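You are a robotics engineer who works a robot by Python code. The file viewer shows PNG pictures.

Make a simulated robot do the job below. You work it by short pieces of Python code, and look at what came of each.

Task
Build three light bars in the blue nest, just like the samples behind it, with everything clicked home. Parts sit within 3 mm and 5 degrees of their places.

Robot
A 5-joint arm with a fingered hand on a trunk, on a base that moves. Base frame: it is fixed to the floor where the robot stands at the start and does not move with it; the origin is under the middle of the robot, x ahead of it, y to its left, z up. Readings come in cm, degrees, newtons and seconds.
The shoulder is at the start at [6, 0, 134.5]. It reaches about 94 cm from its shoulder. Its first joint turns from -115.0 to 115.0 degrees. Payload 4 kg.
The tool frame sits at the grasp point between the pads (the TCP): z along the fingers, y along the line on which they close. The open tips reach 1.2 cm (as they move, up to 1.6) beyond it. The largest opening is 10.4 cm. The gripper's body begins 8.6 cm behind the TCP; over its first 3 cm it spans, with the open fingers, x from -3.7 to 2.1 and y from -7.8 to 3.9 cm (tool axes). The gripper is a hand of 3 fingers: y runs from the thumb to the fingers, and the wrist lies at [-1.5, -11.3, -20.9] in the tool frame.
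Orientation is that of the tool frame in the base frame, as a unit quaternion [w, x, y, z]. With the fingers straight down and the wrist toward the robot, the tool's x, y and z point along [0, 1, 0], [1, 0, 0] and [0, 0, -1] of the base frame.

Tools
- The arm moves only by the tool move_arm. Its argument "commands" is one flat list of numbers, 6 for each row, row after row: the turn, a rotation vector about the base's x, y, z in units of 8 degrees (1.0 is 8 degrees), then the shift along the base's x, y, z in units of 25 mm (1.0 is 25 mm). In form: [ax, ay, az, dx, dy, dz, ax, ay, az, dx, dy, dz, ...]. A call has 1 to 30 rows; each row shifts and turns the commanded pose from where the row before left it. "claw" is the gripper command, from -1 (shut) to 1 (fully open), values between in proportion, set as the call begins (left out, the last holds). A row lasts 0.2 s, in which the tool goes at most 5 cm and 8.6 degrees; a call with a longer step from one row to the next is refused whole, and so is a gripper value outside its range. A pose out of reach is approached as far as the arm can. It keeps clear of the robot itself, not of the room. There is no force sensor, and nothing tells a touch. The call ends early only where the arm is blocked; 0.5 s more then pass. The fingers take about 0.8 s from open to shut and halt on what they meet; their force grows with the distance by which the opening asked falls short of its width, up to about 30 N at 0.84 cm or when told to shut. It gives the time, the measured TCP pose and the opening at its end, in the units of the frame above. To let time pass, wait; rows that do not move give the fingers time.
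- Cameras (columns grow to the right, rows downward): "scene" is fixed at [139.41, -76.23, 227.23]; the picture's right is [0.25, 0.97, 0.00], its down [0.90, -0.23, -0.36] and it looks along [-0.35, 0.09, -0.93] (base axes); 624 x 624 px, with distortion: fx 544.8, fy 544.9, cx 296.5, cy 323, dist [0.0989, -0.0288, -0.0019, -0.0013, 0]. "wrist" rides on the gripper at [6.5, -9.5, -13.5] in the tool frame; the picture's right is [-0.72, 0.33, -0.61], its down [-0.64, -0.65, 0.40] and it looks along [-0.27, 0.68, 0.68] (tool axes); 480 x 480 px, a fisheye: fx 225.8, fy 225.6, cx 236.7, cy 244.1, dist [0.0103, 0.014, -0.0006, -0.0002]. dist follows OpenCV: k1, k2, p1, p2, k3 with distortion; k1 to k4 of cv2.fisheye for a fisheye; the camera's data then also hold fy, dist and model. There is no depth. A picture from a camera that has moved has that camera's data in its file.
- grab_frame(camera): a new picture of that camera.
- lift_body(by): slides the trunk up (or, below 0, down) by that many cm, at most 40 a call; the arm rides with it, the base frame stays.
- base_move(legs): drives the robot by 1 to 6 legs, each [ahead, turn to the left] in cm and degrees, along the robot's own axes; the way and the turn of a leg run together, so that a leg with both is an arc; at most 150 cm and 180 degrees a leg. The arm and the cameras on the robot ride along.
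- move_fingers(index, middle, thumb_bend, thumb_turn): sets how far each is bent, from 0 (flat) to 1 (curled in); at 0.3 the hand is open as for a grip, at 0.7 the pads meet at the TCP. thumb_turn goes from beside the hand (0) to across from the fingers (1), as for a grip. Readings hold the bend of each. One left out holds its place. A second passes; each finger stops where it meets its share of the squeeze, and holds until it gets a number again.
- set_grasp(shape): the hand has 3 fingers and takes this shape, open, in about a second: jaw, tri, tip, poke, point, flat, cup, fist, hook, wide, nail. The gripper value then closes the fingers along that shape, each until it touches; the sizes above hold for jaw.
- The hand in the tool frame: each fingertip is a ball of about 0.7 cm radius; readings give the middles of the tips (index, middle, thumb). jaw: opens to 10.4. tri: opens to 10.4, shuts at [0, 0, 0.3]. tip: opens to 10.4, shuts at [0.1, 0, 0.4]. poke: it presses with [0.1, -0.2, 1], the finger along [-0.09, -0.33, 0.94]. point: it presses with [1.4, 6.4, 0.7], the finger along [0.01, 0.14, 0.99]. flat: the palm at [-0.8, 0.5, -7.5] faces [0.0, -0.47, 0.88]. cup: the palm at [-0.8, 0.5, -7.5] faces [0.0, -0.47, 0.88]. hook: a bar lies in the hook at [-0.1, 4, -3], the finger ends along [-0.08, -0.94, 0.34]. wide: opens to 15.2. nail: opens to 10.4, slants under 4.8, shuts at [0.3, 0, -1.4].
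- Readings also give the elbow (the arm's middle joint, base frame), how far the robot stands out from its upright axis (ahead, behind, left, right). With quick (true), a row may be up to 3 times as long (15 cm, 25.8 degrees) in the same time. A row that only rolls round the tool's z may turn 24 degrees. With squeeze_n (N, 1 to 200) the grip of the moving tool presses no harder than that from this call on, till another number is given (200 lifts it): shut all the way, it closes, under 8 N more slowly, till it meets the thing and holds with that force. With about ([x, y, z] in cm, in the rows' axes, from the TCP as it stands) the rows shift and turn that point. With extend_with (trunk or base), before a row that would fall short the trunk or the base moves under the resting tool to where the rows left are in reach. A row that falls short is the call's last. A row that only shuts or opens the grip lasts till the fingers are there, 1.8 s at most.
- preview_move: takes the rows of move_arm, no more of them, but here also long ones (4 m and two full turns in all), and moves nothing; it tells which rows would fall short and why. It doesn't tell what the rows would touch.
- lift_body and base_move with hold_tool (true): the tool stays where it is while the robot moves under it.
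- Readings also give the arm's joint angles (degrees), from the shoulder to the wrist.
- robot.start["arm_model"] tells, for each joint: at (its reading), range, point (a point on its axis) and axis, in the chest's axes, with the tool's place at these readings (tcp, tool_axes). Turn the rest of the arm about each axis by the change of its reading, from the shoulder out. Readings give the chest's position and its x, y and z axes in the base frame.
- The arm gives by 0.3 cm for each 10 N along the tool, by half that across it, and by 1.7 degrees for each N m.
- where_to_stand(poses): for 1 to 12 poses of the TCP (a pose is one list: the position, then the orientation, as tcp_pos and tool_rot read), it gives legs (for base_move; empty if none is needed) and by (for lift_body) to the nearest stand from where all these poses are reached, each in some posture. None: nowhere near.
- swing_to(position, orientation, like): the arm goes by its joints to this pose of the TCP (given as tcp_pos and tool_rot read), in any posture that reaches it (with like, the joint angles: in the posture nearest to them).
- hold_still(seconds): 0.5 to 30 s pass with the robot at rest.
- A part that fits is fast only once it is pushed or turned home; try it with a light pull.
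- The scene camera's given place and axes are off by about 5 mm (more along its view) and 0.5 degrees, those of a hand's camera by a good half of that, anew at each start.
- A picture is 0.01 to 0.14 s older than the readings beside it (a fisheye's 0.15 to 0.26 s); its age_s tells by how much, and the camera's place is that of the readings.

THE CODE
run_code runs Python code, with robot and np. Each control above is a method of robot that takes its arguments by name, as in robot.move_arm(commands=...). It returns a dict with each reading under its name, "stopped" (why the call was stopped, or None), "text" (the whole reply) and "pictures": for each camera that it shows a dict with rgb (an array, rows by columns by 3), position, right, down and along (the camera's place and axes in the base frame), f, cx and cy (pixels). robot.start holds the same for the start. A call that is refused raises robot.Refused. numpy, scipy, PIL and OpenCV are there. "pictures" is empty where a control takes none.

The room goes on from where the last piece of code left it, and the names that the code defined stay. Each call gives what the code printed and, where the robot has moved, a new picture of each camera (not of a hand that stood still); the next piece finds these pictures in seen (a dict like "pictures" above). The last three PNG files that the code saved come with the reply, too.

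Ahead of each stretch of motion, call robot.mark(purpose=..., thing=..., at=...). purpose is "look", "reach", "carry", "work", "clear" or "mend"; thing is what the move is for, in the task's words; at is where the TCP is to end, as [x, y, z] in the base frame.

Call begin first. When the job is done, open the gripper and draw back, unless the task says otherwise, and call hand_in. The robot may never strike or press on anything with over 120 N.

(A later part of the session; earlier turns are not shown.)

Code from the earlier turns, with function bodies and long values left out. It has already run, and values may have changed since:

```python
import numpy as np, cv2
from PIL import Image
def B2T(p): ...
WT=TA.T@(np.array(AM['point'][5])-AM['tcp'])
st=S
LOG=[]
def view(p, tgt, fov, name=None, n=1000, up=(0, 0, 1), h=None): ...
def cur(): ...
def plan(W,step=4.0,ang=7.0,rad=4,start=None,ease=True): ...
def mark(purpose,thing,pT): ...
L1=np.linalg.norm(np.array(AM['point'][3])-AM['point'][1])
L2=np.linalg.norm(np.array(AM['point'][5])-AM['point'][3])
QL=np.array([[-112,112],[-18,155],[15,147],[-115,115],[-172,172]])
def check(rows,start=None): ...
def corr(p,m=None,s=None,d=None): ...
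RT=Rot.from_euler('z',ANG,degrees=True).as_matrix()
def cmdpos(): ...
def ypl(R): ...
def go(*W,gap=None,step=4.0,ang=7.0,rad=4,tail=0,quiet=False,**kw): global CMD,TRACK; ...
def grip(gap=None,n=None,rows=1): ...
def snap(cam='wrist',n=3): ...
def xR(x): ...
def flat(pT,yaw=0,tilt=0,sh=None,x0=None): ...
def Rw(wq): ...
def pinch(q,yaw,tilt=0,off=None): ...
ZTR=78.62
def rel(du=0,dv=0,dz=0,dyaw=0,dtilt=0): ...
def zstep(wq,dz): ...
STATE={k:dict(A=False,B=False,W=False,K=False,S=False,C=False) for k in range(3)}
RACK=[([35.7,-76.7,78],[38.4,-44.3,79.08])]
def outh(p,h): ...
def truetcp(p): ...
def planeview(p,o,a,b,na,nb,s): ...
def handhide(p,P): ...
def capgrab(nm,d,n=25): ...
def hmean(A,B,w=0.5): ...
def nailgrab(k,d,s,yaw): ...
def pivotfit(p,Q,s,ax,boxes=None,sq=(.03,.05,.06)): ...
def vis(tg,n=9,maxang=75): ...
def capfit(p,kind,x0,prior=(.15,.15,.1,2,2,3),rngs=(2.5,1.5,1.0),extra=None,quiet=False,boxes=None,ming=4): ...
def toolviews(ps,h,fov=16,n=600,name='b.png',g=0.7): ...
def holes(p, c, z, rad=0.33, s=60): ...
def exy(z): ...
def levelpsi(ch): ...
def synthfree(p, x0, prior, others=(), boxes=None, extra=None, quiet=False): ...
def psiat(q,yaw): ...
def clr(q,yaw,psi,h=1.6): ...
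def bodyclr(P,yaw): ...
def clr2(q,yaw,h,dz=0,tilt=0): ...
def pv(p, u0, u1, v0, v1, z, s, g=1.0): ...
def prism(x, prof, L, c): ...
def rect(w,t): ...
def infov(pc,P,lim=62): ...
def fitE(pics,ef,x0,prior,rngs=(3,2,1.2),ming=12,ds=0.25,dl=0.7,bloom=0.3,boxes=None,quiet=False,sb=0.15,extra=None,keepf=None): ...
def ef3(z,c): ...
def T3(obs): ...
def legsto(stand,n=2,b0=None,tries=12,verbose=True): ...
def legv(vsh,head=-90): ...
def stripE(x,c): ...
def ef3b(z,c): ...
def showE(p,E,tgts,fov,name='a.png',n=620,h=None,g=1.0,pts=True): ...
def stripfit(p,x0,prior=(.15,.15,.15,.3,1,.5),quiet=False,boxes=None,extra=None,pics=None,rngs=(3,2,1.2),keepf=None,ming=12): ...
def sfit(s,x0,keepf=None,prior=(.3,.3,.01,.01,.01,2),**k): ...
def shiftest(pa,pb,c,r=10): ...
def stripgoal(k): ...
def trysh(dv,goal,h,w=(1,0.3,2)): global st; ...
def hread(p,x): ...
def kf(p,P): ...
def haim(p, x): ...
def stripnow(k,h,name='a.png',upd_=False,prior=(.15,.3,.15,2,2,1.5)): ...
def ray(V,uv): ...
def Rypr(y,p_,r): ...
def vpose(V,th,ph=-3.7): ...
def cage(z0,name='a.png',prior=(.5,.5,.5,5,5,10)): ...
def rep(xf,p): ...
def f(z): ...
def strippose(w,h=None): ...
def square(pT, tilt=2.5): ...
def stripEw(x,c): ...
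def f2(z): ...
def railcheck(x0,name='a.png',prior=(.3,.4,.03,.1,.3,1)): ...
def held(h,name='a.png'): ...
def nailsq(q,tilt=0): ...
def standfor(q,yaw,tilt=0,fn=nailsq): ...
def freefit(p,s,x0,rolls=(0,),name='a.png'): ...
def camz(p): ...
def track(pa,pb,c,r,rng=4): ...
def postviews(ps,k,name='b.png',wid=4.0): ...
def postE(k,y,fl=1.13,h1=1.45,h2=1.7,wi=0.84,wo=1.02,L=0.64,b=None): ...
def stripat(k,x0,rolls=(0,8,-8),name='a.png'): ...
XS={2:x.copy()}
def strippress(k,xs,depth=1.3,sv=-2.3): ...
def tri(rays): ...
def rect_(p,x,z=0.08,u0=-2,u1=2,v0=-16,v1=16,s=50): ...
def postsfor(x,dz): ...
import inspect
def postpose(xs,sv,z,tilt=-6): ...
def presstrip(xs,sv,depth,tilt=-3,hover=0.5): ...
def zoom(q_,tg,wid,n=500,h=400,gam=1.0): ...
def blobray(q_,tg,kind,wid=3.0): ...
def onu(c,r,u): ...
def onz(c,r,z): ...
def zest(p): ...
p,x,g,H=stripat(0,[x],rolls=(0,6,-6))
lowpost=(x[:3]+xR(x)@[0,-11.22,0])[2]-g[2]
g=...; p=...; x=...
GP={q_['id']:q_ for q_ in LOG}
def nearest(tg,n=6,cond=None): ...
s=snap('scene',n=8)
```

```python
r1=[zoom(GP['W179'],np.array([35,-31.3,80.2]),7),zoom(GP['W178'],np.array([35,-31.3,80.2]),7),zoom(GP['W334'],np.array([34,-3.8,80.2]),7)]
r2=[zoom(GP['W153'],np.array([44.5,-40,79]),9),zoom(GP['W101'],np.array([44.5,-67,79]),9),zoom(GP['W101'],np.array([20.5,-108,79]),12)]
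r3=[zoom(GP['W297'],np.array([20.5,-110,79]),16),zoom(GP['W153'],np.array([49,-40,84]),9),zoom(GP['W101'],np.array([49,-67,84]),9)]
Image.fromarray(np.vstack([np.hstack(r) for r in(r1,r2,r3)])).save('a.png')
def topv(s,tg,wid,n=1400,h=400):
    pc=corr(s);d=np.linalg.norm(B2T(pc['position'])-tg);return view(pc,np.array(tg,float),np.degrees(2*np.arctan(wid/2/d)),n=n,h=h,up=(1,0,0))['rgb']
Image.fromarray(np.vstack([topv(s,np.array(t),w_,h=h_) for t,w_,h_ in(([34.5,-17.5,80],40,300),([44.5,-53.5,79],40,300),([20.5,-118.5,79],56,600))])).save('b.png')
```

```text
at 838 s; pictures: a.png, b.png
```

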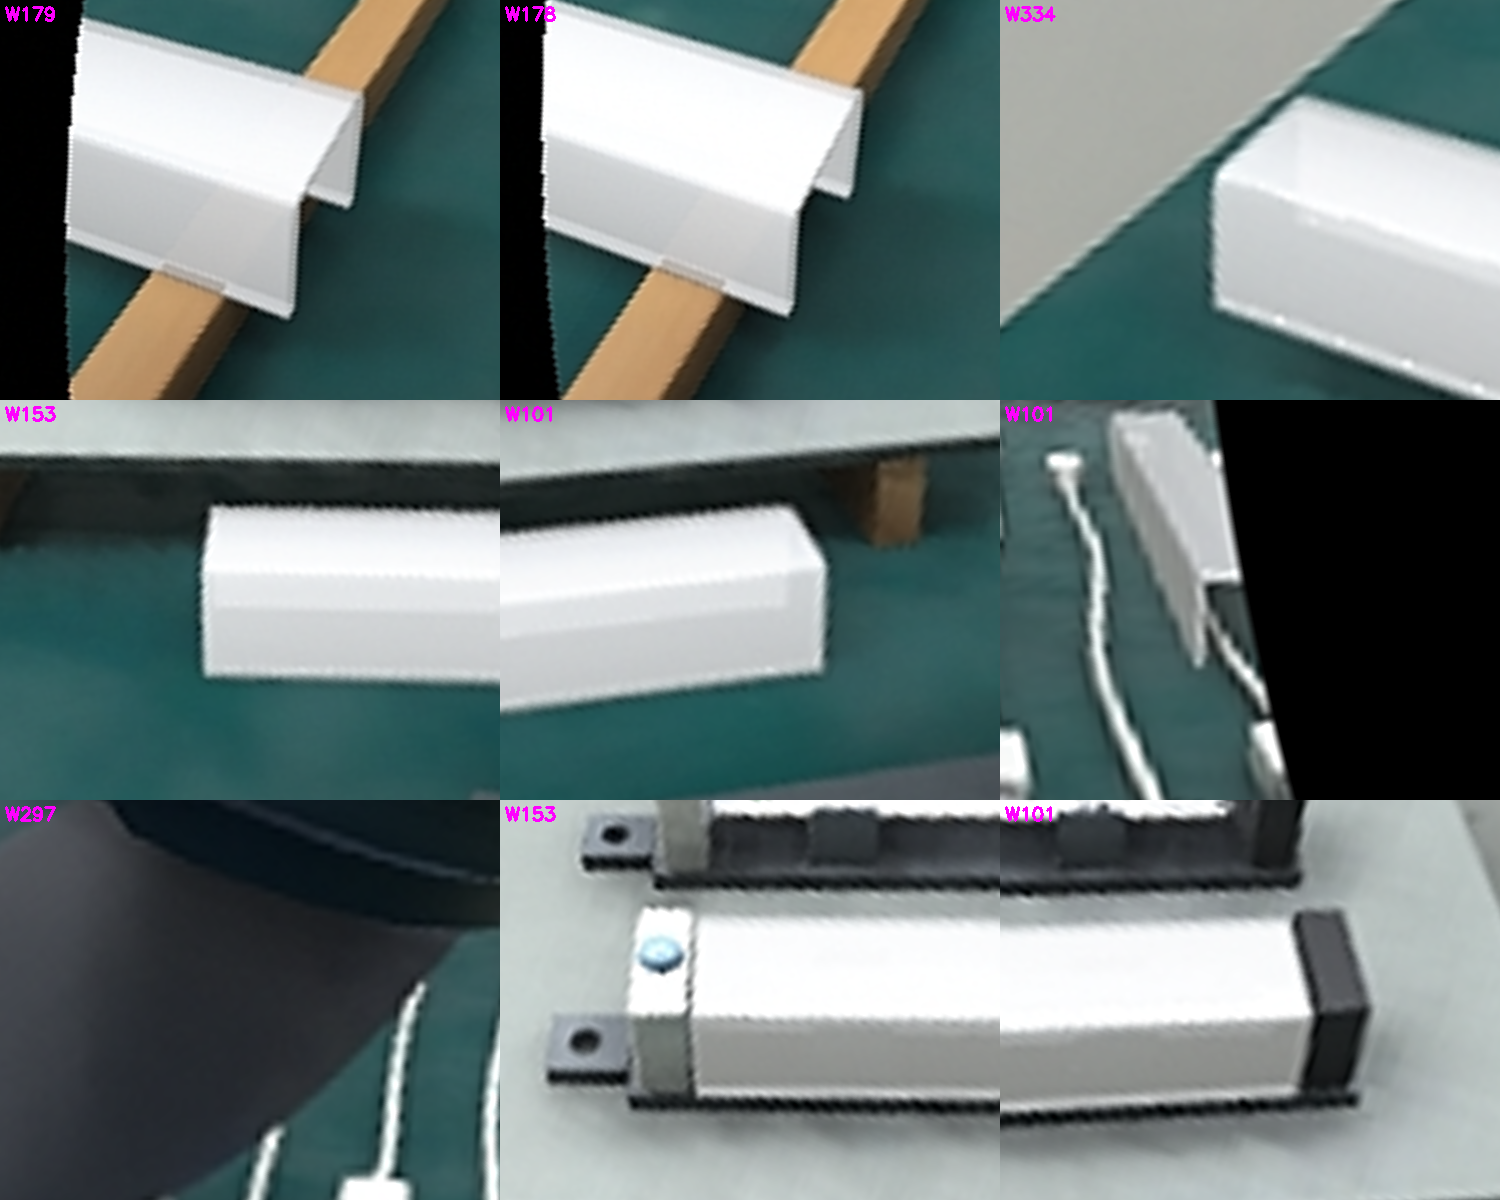

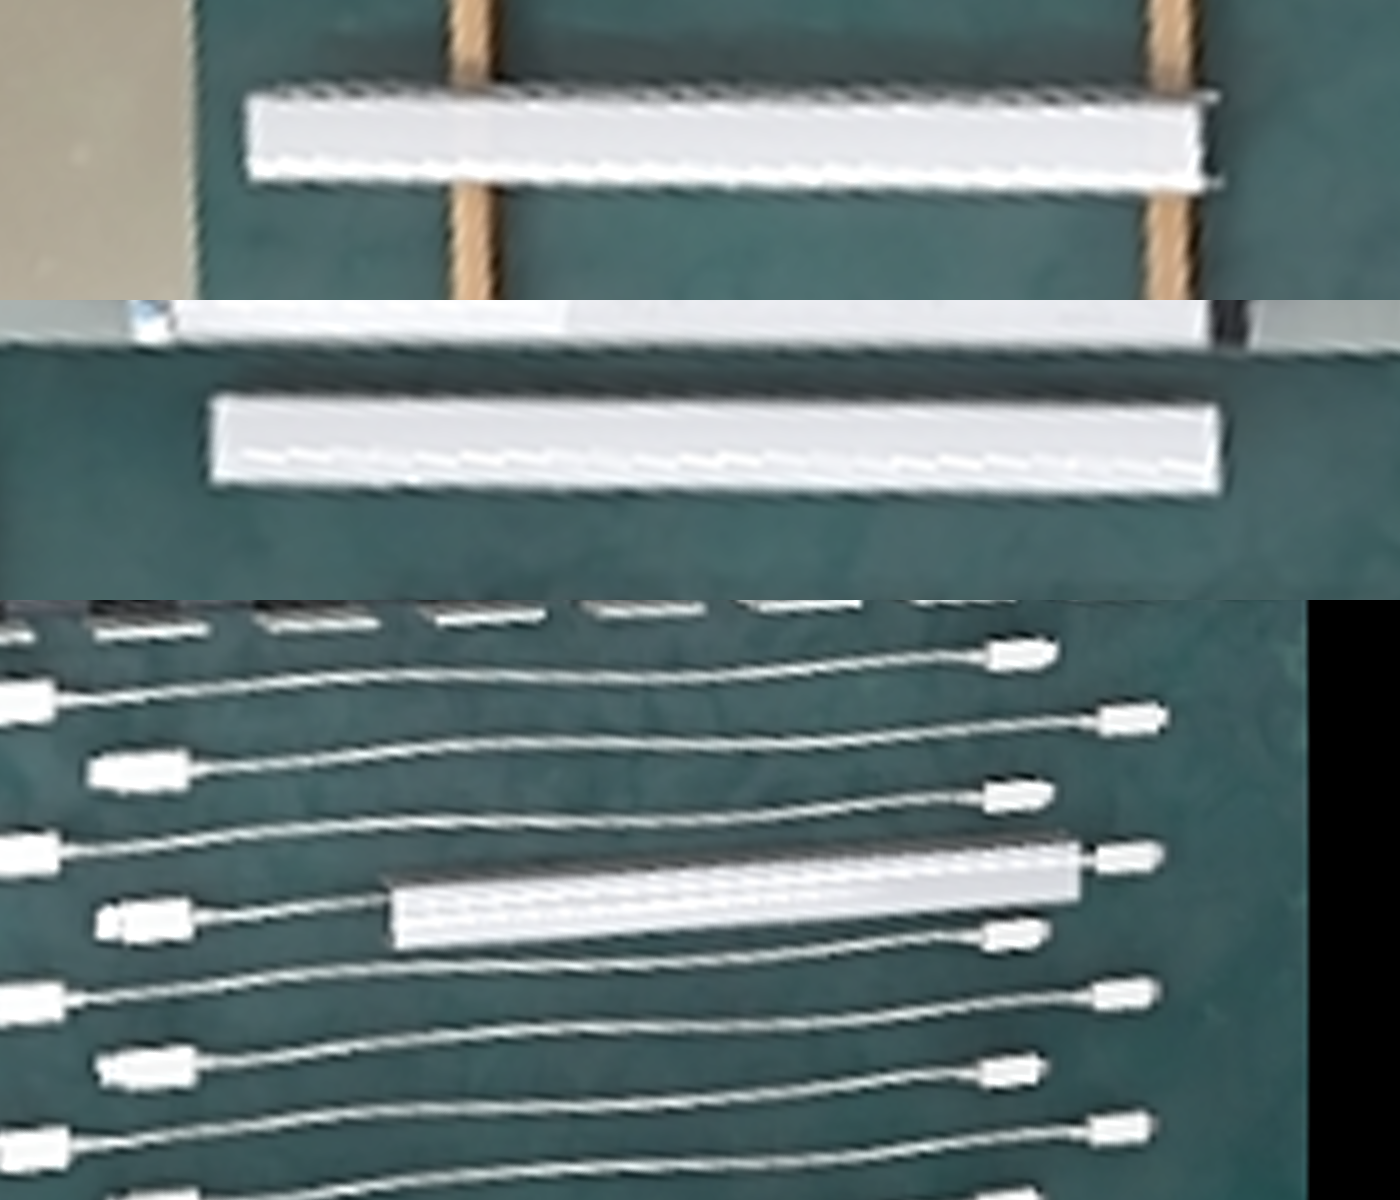

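```python
CDIM=[1.3,1.1,14.35]
def coverE(x,c,dim=None):
    w,hh,L=CDIM if dim is None else dim
    E=prism(x,rect(w,hh),L,c);zax=xR(x)[:,2]
    return [e for e in E if not(e[5].startswith('end') and (e[0]-x[:3])@zax<0 and (e[1]-x[:3])@zax<0)]
def dimE(zb):
    return lambda z,c:coverE(np.r_[z[0],z[1],zb+z[4],0,0,z[2]],c,z[3:6])
res={}
for nm,ids,z0,zb in(('rail',['W179','W178','W334','W332','W338','W310','W306'],[34.5,-17.5,1.0],79.10),('table',['W153','W152','W101','W100','W79','W122','W179','W49'],[44.5,-53.5,0.5],77.9)):
    ps=[GP[i] for i in ids]+[s]
    z=np.r_[z0,CDIM]
    z=fitE([s],dimE(zb),z,(1,1,3,.01,.01,.01),rngs=(5,3,2,1.2),bloom=0.2,sb=0.05,ming=15,quiet=True);print(z)
    z=fitE(ps,dimE(zb),z,(1,1,3,.3,.3,.5),rngs=(5,3,2,1.5,1.2),bloom=0.15,sb=0.08,ming=15);res[nm]=z
    ims=[]
    for q_ in ps[:4]:
        c=B2T(corr(q_)['position']);e=1 if abs(c[1]-z[1]-14)<abs(c[1]-z[1]+14) else -1
        showE(q_,dimE(zb)(z,c),[[z[0],z[1]+e*13,zb+1.1]],[25],n=380,name='t.png');ims.append(np.array(Image.open('t.png')))
    Image.fromarray(np.hstack(ims)).save('a.png' if nm=='rail' else 'b.png')
```

```text
[ 34.87 -18.23   2.13   1.27   1.1   14.35]
fit [ 34.65 -18.13   2.06   1.21   1.07  14.27] 
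 sd [0.01 0.01 0.04 0.01 0.01 0.01] bloom [ 0.21  0.14  0.26  0.07  0.14  0.27  0.14 -0.14] n [14, 14, 83, 19, 81, 67, 68, 108] mad 0.19
[ 44.65 -53.85  -0.15   1.26   1.1   14.35]
fit [ 44.75 -53.67  -0.16   1.08   1.14  14.45] 
 sd [0.01 0.01 0.03 0.01 0.   0.01] bloom [0.1  0.13 0.05 0.13 0.09 0.09 0.13 0.16 0.22] n [68, 77, 68, 69, 82, 84, 66, 80, 100] mad 0.16
at 838 s; pictures: a.png, t.png, b.png
```

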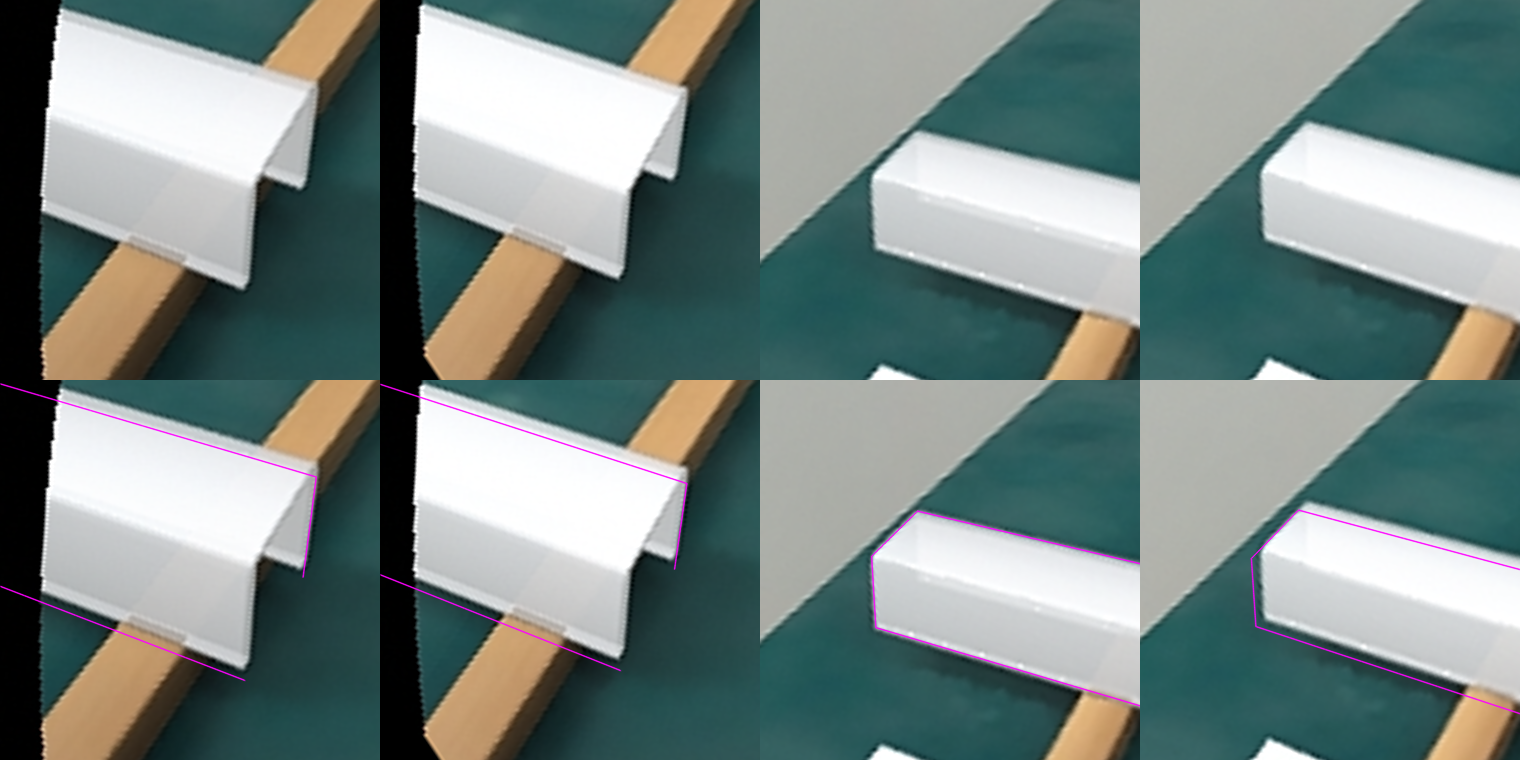

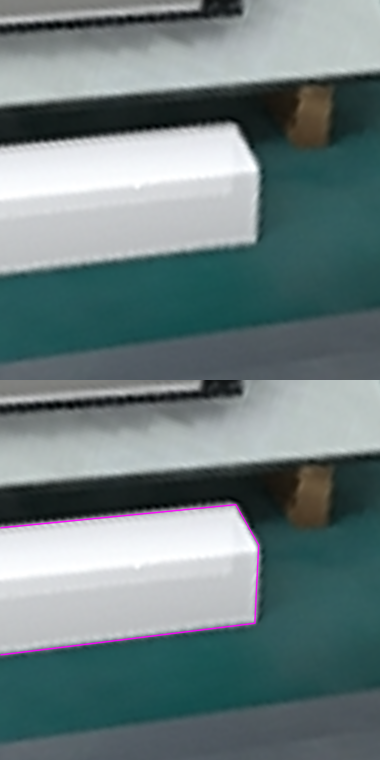

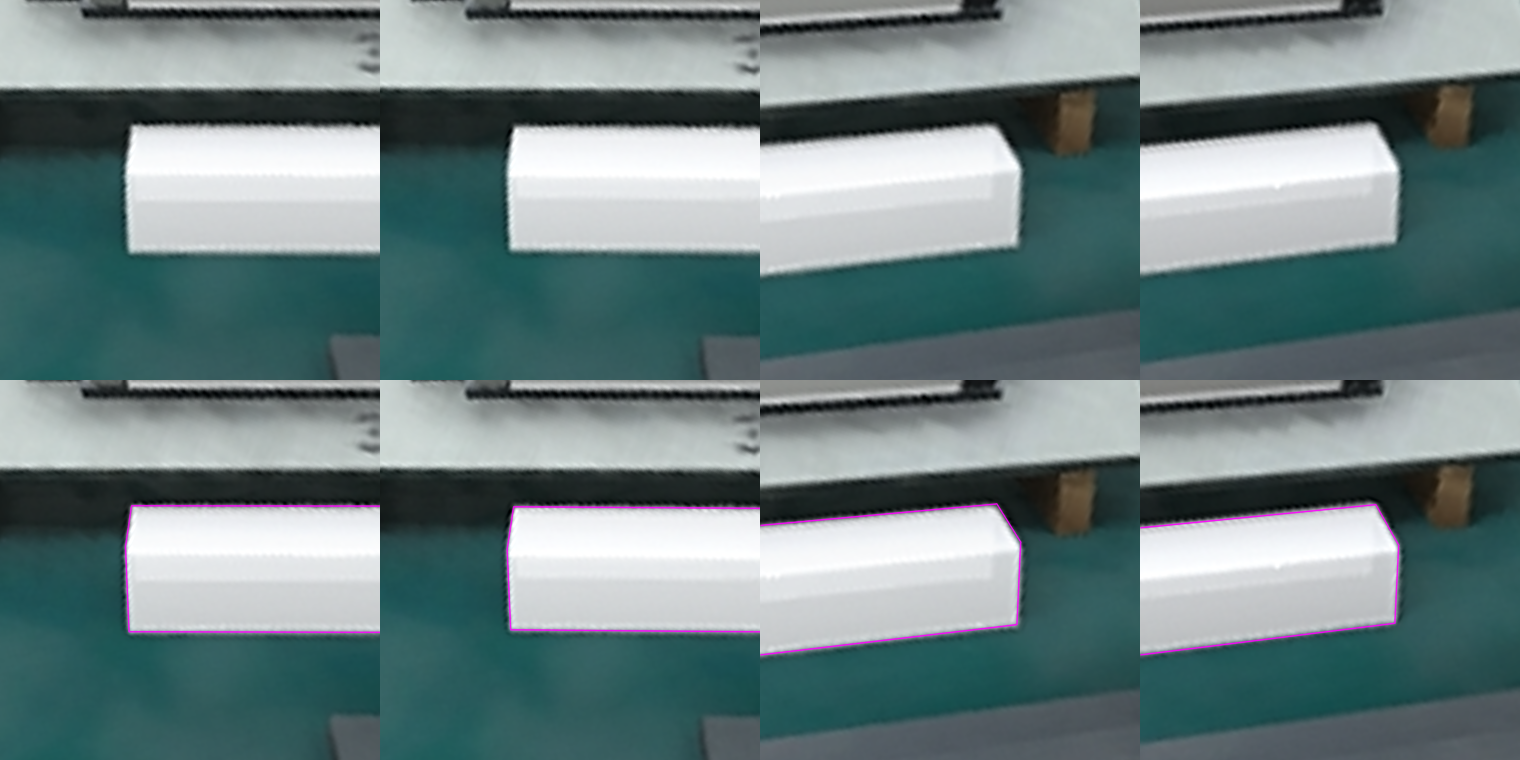

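```python
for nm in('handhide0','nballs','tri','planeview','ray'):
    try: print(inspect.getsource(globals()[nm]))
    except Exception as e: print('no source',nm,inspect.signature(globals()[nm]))
print(L1,L2,WT,QL,B2T(corr(s)['position']))
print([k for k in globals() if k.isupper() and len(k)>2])
ims=[]
for i in('W179','W334','W310'):
    q_=GP[i];ims.append(zoom(q_,np.array([47,-36,81]),22,n=500,h=500))
r2=[zoom(GP[i],np.array([47,-72,81]),22,n=500,h=500) for i in('W101','W297','W79')]
Image.fromarray(np.vstack([np.hstack(ims),np.hstack(r2)])).save('a.png')
Image.fromarray(topv(s,np.array([46,-53.5,80]),50,n=1400,h=900)).save('b.png')
```

```text
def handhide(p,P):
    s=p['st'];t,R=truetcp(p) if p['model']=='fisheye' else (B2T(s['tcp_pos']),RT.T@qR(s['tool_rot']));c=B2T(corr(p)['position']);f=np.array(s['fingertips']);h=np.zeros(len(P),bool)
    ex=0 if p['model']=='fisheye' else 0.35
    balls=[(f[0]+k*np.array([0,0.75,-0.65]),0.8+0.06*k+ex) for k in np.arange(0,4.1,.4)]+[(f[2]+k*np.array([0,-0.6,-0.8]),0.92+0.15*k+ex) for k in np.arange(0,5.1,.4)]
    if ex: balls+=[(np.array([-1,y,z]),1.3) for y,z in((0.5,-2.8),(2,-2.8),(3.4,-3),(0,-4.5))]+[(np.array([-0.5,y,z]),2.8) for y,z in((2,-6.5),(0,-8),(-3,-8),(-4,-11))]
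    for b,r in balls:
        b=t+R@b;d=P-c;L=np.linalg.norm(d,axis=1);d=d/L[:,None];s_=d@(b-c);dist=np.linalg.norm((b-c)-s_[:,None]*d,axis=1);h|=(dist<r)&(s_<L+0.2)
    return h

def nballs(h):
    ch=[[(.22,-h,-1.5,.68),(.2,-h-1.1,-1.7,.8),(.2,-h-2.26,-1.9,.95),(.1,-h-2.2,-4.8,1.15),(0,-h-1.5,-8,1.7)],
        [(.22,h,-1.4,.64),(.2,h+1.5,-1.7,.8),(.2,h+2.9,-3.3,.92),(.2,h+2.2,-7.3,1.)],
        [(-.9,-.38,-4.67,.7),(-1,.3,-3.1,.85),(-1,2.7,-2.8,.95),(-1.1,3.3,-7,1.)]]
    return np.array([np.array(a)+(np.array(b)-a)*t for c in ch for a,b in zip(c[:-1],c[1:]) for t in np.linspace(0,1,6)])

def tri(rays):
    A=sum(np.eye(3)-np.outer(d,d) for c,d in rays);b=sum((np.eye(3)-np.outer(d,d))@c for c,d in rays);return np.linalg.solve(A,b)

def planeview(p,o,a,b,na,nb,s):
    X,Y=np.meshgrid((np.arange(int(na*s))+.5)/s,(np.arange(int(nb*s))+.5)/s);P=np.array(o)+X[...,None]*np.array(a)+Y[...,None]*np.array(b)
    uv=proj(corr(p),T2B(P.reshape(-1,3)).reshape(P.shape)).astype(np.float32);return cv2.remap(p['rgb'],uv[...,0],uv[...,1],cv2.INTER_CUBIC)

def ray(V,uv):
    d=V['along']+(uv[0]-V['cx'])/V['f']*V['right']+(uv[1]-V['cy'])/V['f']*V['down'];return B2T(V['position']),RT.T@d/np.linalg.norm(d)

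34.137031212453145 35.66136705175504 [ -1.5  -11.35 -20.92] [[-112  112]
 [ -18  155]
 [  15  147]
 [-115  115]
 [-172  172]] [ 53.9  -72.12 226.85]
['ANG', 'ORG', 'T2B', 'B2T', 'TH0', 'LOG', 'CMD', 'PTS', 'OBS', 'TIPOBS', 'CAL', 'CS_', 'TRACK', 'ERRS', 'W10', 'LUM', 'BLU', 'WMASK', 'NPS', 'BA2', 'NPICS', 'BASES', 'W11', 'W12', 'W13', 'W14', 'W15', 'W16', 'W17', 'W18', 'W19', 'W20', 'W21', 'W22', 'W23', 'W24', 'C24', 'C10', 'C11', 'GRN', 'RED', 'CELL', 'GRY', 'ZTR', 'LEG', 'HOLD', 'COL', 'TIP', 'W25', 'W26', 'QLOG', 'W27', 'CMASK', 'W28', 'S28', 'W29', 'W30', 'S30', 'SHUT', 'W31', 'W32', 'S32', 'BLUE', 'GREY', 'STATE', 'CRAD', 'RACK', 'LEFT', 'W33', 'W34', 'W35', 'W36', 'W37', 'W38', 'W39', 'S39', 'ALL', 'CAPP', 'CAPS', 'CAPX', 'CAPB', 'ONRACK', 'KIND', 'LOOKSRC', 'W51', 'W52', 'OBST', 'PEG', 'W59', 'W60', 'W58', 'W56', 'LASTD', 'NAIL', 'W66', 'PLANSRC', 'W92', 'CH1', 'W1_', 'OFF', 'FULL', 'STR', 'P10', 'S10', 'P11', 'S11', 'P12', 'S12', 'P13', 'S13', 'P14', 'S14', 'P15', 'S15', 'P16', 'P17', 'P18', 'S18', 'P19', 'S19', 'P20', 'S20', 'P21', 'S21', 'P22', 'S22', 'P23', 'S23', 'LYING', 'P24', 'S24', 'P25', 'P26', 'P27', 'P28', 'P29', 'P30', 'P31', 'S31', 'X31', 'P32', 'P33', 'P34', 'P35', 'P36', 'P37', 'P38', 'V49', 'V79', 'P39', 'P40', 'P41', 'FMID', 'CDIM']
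at 838 s; pictures: a.png, b.png
```

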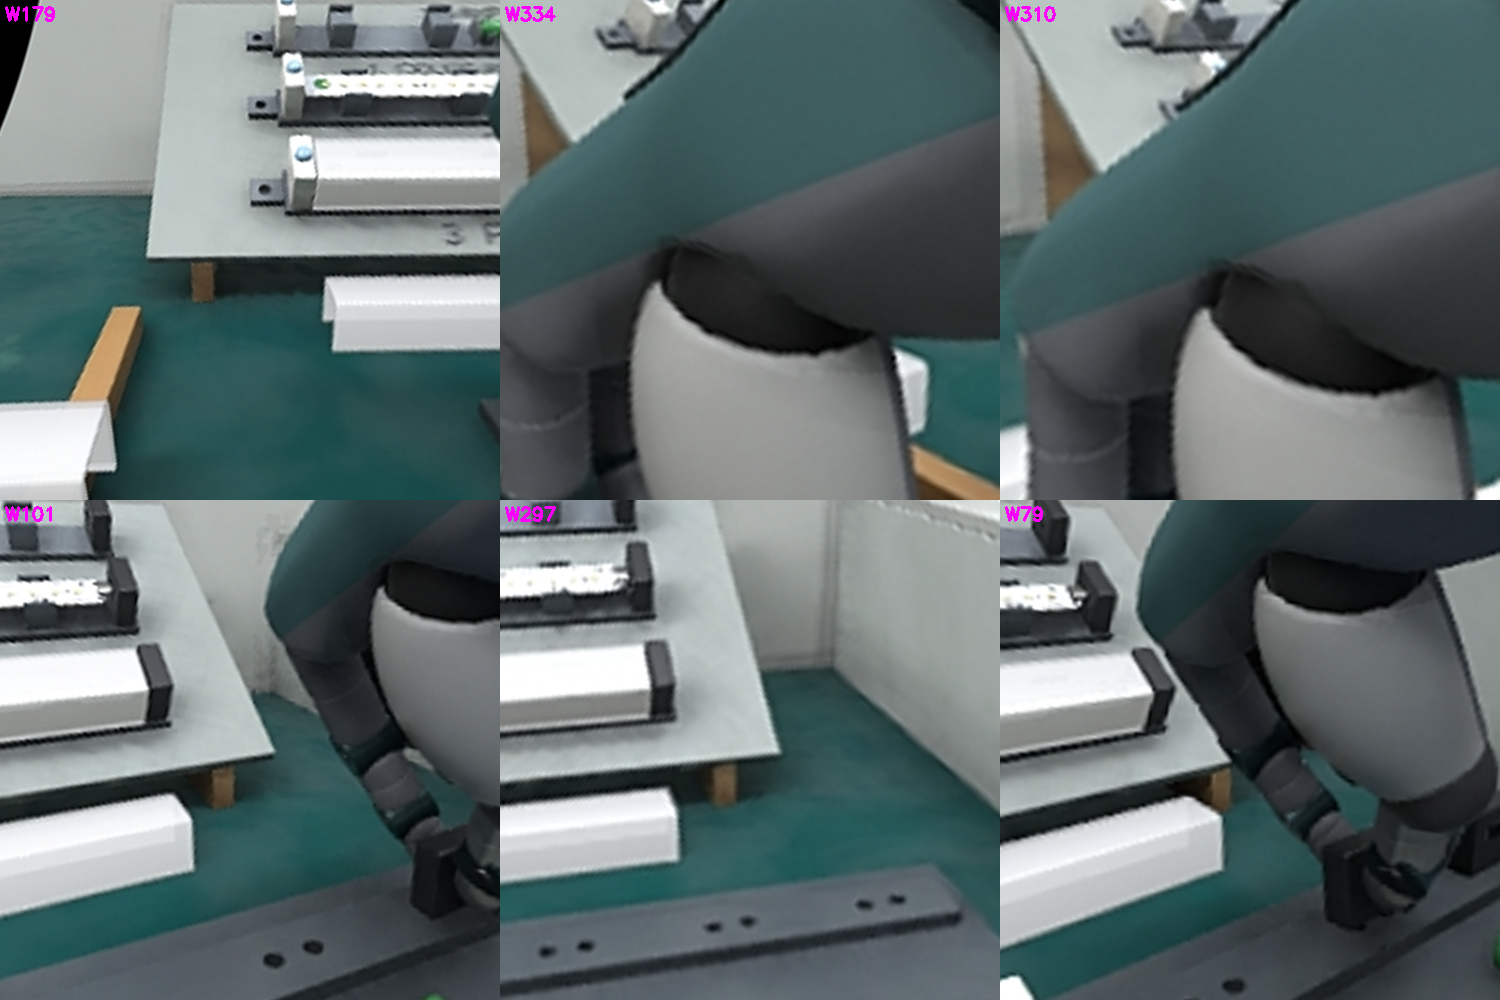

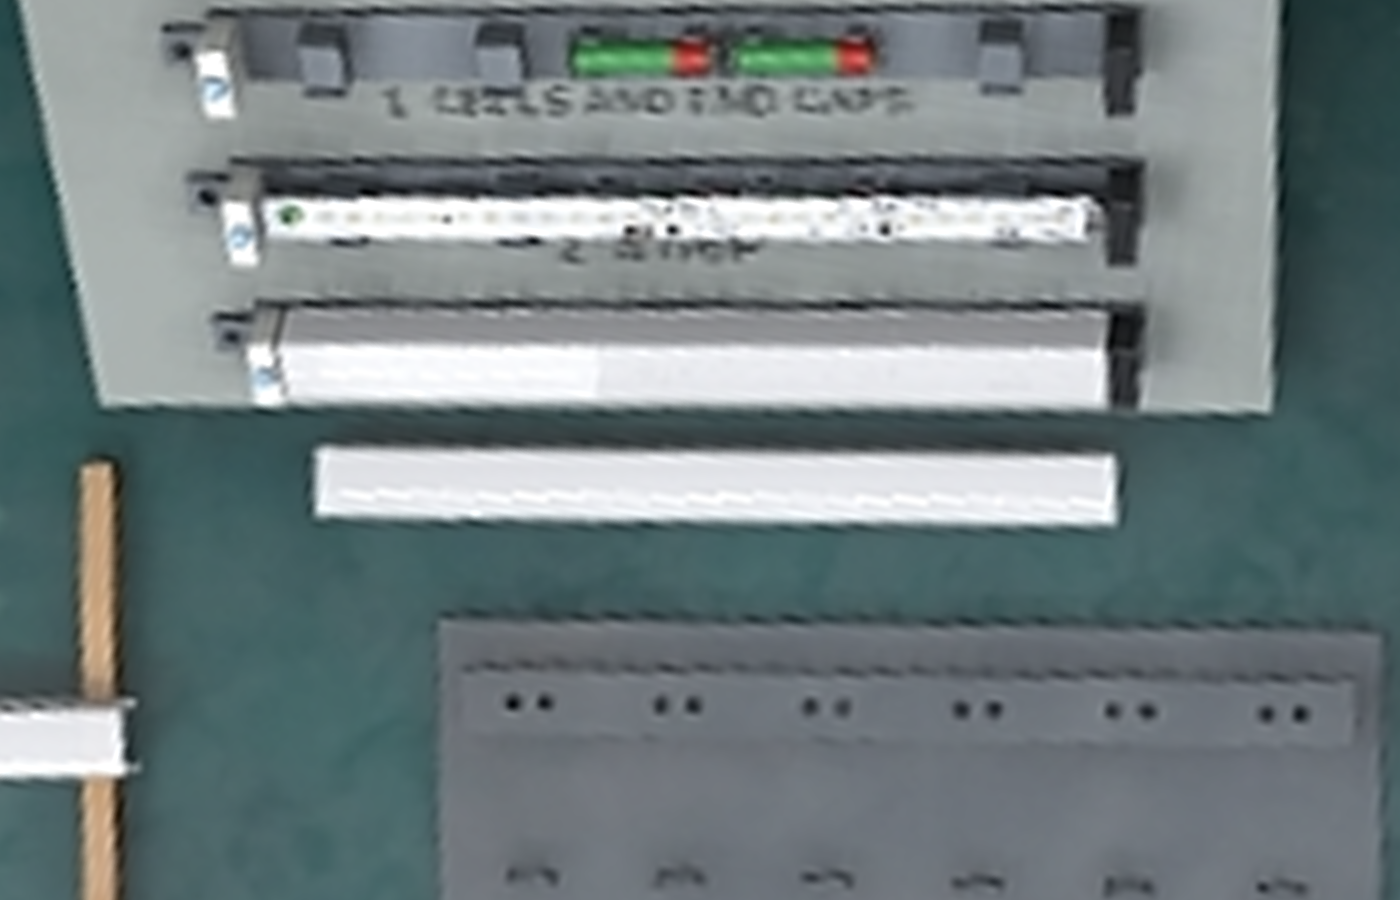

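```python
def zV(q_,tg,wid,n=500,h=400,up=(0,0,1)):
    pc=corr(q_);tg=np.array(tg,float);d=np.linalg.norm(B2T(pc['position'])-tg);return view(pc,tg,np.degrees(2*np.arctan(wid/2/d)),n=n,h=h,up=up)
Vs=zV(s,[46,-53.5,80],50,1400,900,(1,0,0));V179=zV(GP['W179'],[47,-36,81],22,500,500);V101=zV(GP['W101'],[47,-72,81],22,500,500);V297=zV(GP['W297'],[47,-72,81],22,500,500)
print('board +v corner',tri([ray(Vs,(103,406)),ray(V179,(147,257))]))
print('board -v corner',tri([ray(Vs,(1271,411)),ray(V101,(274,254)),ray(V297,(281,254))]))
print('sample near top +v',tri([ray(Vs,(285,403)),ray(V179,(316,178))]))
print('sample near top -v',tri([ray(Vs,(1107,406)),ray(V101,(147,187))]))
print('cover far top +v',tri([ray(Vs,(316,447)),ray(V179,(325,277))]),'near bottom',tri([ray(Vs,(314,518)),ray(V179,(333,351))]))
print('tray far corner',tri([ray(Vs,(1381,633)),ray(V297,(434,365))]), 'rack',RACK if np.size(RACK)<30 else '', ZTR)
```

```text
board +v corner [ 47.44 -31.58  80.46]
board -v corner [ 47.55 -73.62  80.36]
sample near top +v [ 47.79 -39.1   83.94]
sample near top -v [ 47.84 -67.97  84.04]
cover far top +v [ 46.04 -39.38  80.03] near bottom [ 43.27 -39.12  78.2 ]
tray far corner [ 39.6  -77.59  78.51] rack [([35.7, -76.7, 78], [38.4, -44.3, 79.08])] 78.62
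at 838 s; pictures: none, as the robot has not moved
```

```python
gaps={}
for q_ in LOG:
    if q_['model']=='fisheye' and q_['st'].get('shape')=='jaw': gaps.setdefault(round(q_['st']['finger_gap'],0),q_['id'])
print(gaps)
def fingerplane(q_,x0=0.6,sc=45):
    t,R=truetcp(q_);o=t+R@[x0,-3,-9];im=planeview(q_,o,R[:,1],R[:,2],12,11,sc).copy()
    im=((im/255.)**0.6*255).astype(np.uint8)
    for y in range(-2,9,2): cv2.line(im,((y+3)*sc,0),((y+3)*sc,11*sc),(255,255,0),1);cv2.putText(im,str(y),((y+3)*sc+2,12),0,0.45,(255,0,255),1)
    for z in range(-8,2,2): cv2.line(im,(0,(z+9)*sc),(12*sc,(z+9)*sc),(255,255,0),1);cv2.putText(im,str(z),(2,(z+9)*sc-2),0,0.45,(255,0,255),1)
    f=q_['st']['fingertips'][0];cv2.circle(im,(int((f[1]+3)*sc),int((f[2]+9)*sc)),3,(255,0,0),-1);cv2.putText(im,'%s gap %.1f'%(q_['id'],q_['st']['finger_gap']),(20,11*sc-10),0,0.6,(255,0,255),2);return im
ids=[gaps[k] for k in sorted(gaps)]
ims=[fingerplane(GP[i]) for i in ids][:6]
while len(ims)<6: ims.append(ims[0]*0)
Image.fromarray(np.vstack([np.hstack(ims[:3]),np.hstack(ims[3:])])).save('a.png')
```

```text
{10.0: 'W1', 7.0: 'W2', 4.0: 'W3', 2.0: 'W7', 3.0: 'W13', 1.0: 'W194', 0.0: 'W208'}
at 838 s; pictures: a.png
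```

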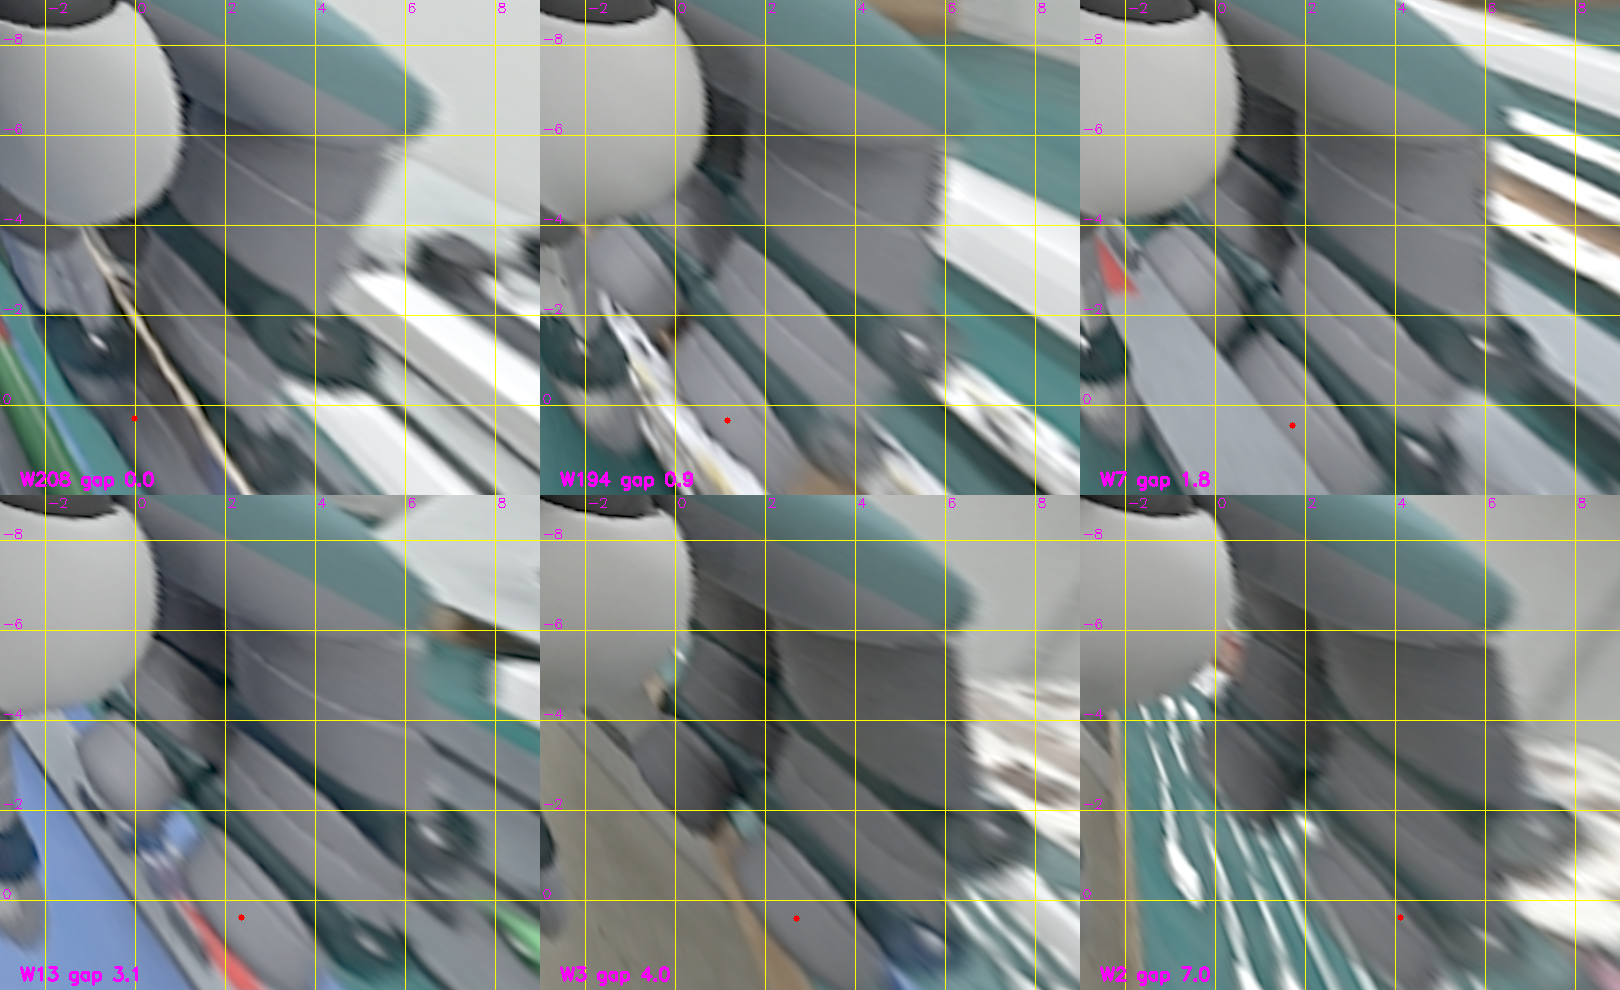

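```python
CDIM[:]=[1.22,1.08,14.38]
def fingerline(gap):
    yt=gap/2+0.7;yp=np.interp(gap,[0,1,1.8,3.1,4,7,10.4],[1.96,3.0,3.6,4.11,4.35,4.7,6.0]);yd=yt+0.42*(yp-yt)
    return np.array([[yt,0.4,0.72],[yd,-1.15,0.82],[yp,-3.3,0.92],[3.1,-7.5,1.05]])
def clear2d(w,gap):
    R=Rw(w);t=np.array(w[:3]);F=fingerline(gap);B=np.vstack([np.linspace(a,b,8) for a,b in zip(F[:-1],F[1:])])
    P=np.array([t+R@[0,b[0],b[1]] for b in B])[:,[0,2]]
    obs=np.vstack([np.linspace(a,b,30) for a,b in(((47.5,80.4),(49.3,81.5)),((49.1,81.9),(47.8,84.0)),((47.8,84.0),(49.9,85.3)))])
    d=np.linalg.norm(P[:,None]-obs[None],axis=2)-B[:,2:3];i=np.unravel_index(d.argmin(),d.shape)
    return round(d.min(),2),obs[i[1]].round(1).tolist(),'thumb',(t+R@[0,-gap/2-0.8,0.22]).round(2).tolist()
CB=np.array([44.72,-53.7,79.09,0,0,-0.16])
for gap,T in((7,3),(7.5,4),(8,4),(8,5)):
    off=np.array([-0.25,gap/2+0.7,0.4]);wq=pinch([46.3,-53.7,80.72],1.5,T,off=off);print(gap,T,np.round(wq,2),ypl(RT@Rw(wq)),clear2d(wq,gap))
for u in(42.1,42.4,42.7):
  for T in(3,6):
    w=flat([u,-53.5,79.9],0,T);print(u,T,clear2d(w,3.3))
rows,end=plan([rel(dz=3.5),zstep(wq,2.5),wq,flat([42.3,-53.5,79.9],0,3),flat([42.3,-53.5,84.5],0,3)],4,7,1,(cmdpos(),cur()[1]));print(len(rows),robot.preview_move(commands=[float(a) for a in rows.ravel()])['text'][:400]);print(check(rows,(cmdpos(),cur()[1]))[-3:])
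```

```text
7 3 [ 42.08 -53.57  80.9   40.01  -1.72] [1.5  3.   1.11] (np.float64(0.33), [47.8, 84.0], 'thumb', [37.8, -53.68, 80.46])
7.5 4 [ 41.83 -53.57  80.81  41.01  -1.72] [1.5  4.   1.13] (np.float64(0.44), [47.8, 84.0], 'thumb', [37.31, -53.69, 80.28])
8 4 [ 41.58 -53.58  80.8   41.01  -1.73] [1.5  4.   1.14] (np.float64(0.49), [47.8, 84.0], 'thumb', [36.81, -53.7, 80.24])
8 5 [ 41.58 -53.58  80.71  42.01  -1.72] [1.5  5.   1.16] (np.float64(0.53), [47.5, 80.4], 'thumb', [36.82, -53.7, 80.08])
42.1 3 (np.float64(0.89), [47.8, 84.0], 'thumb', [39.66, -53.49, 79.55])
42.1 6 (np.float64(1.02), [47.8, 84.0], 'thumb', [39.69, -53.49, 79.43])
42.4 3 (np.float64(0.61), [47.8, 84.0], 'thumb', [39.96, -53.49, 79.55])
42.4 6 (np.float64(0.73), [47.8, 84.0], 'thumb', [39.99, -53.49, 79.43])
42.7 3 (np.float64(0.34), [47.8, 84.0], 'thumb', [40.26, -53.49, 79.55])
42.7 6 (np.float64(0.44), [47.8, 84.0], 'thumb', [40.29, -53.49, 79.43])
13 every row is in reach
fingertips at the last pose, as now bent (base frame): [[131.3, -56.0, 84.2], [131.1, -57.7, 84.1], [127.4, -56.3, 84.1]]
[[-92.51  78.92  51.85   7.35   1.83]
 [-92.46  79.12  47.86  12.98   3.55]
 [-92.46  76.36  50.08  13.51   3.55]]
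at 838 s; pictures: scene, wrist
```

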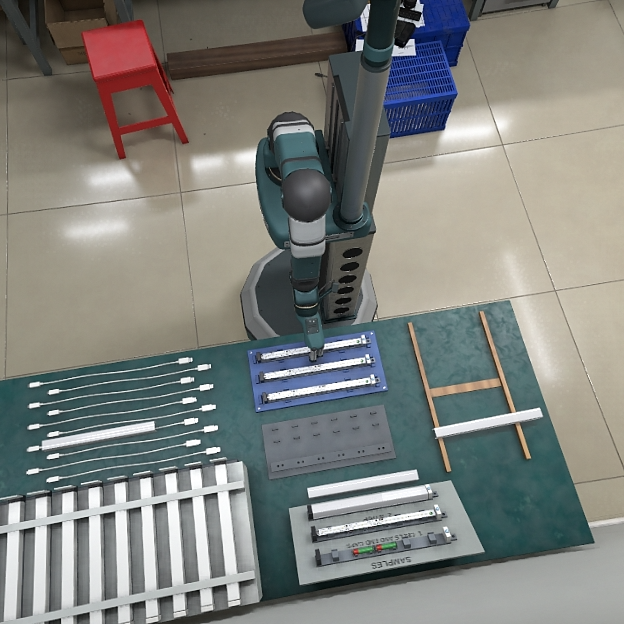

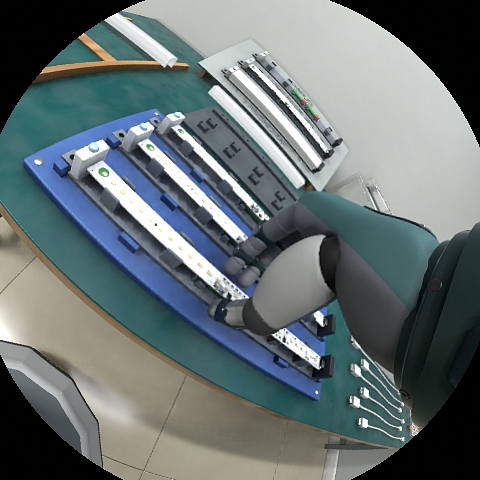

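```python
GAPH=8.0;offh=np.array([-0.25,GAPH/2+0.7,0.4]);wh=pinch([46.3,-53.7,80.72],1.5,4.5,off=offh)
mark('reach','cover',wh)
go(rel(dz=2.6),step=2,quiet=True)
w0=list(wh);w0[0]-=0.9;w0[2]+=0.9
wa=flat([14,-59,85],0,4);wb=list(w0);wb[0]-=5;wb[2]+=2.0
go(wa,wb,w0,gap=GAPH,squeeze_n=15,step=4,rad=3,tail=3)
p=snap();s=snap('scene',n=8);t,R=truetcp(p);print(t,[np.round(t+R@f,2).tolist() for f in st['fingertips']])
x=fitE([p],coverE,CB,(.4,.4,.05,.05,.1,1),rngs=(4,3,2,1.2),bloom=0.15,sb=0.08,ming=15)
showE(p,coverE(x,B2T(corr(p)['position'])),[x[:3]+[0,12,0],x[:3]+[0,0,1],x[:3]+[0,-12,0]],[25,35,22],n=500)
Image.fromarray(topv(s,np.array([45,-53.5,83]),24,n=1000,h=800)).save('b.png')
```

```text
t 841.9 tcp [ 40.72 -53.63  81.68] yaw,tilt,lean [1.82 4.52 0.78] gap 8.14 rows 13 err [ 0.04 -0.05  0.03] rot [-0.36 -0.03  0.25]
[ 40.64 -53.59  81.63] [[45.32, -52.75, 81.62], [45.44, -54.48, 81.63], [35.83, -53.77, 80.98]]
fit [ 44.46 -53.82  78.97   0.01   0.    -0.19] 
 sd [0.02 0.01 0.02 0.05 0.1  0.06] bloom [0.03] n [100] mad 0.06
at 842 s; pictures: scene, wrist, a.png, b.png
```

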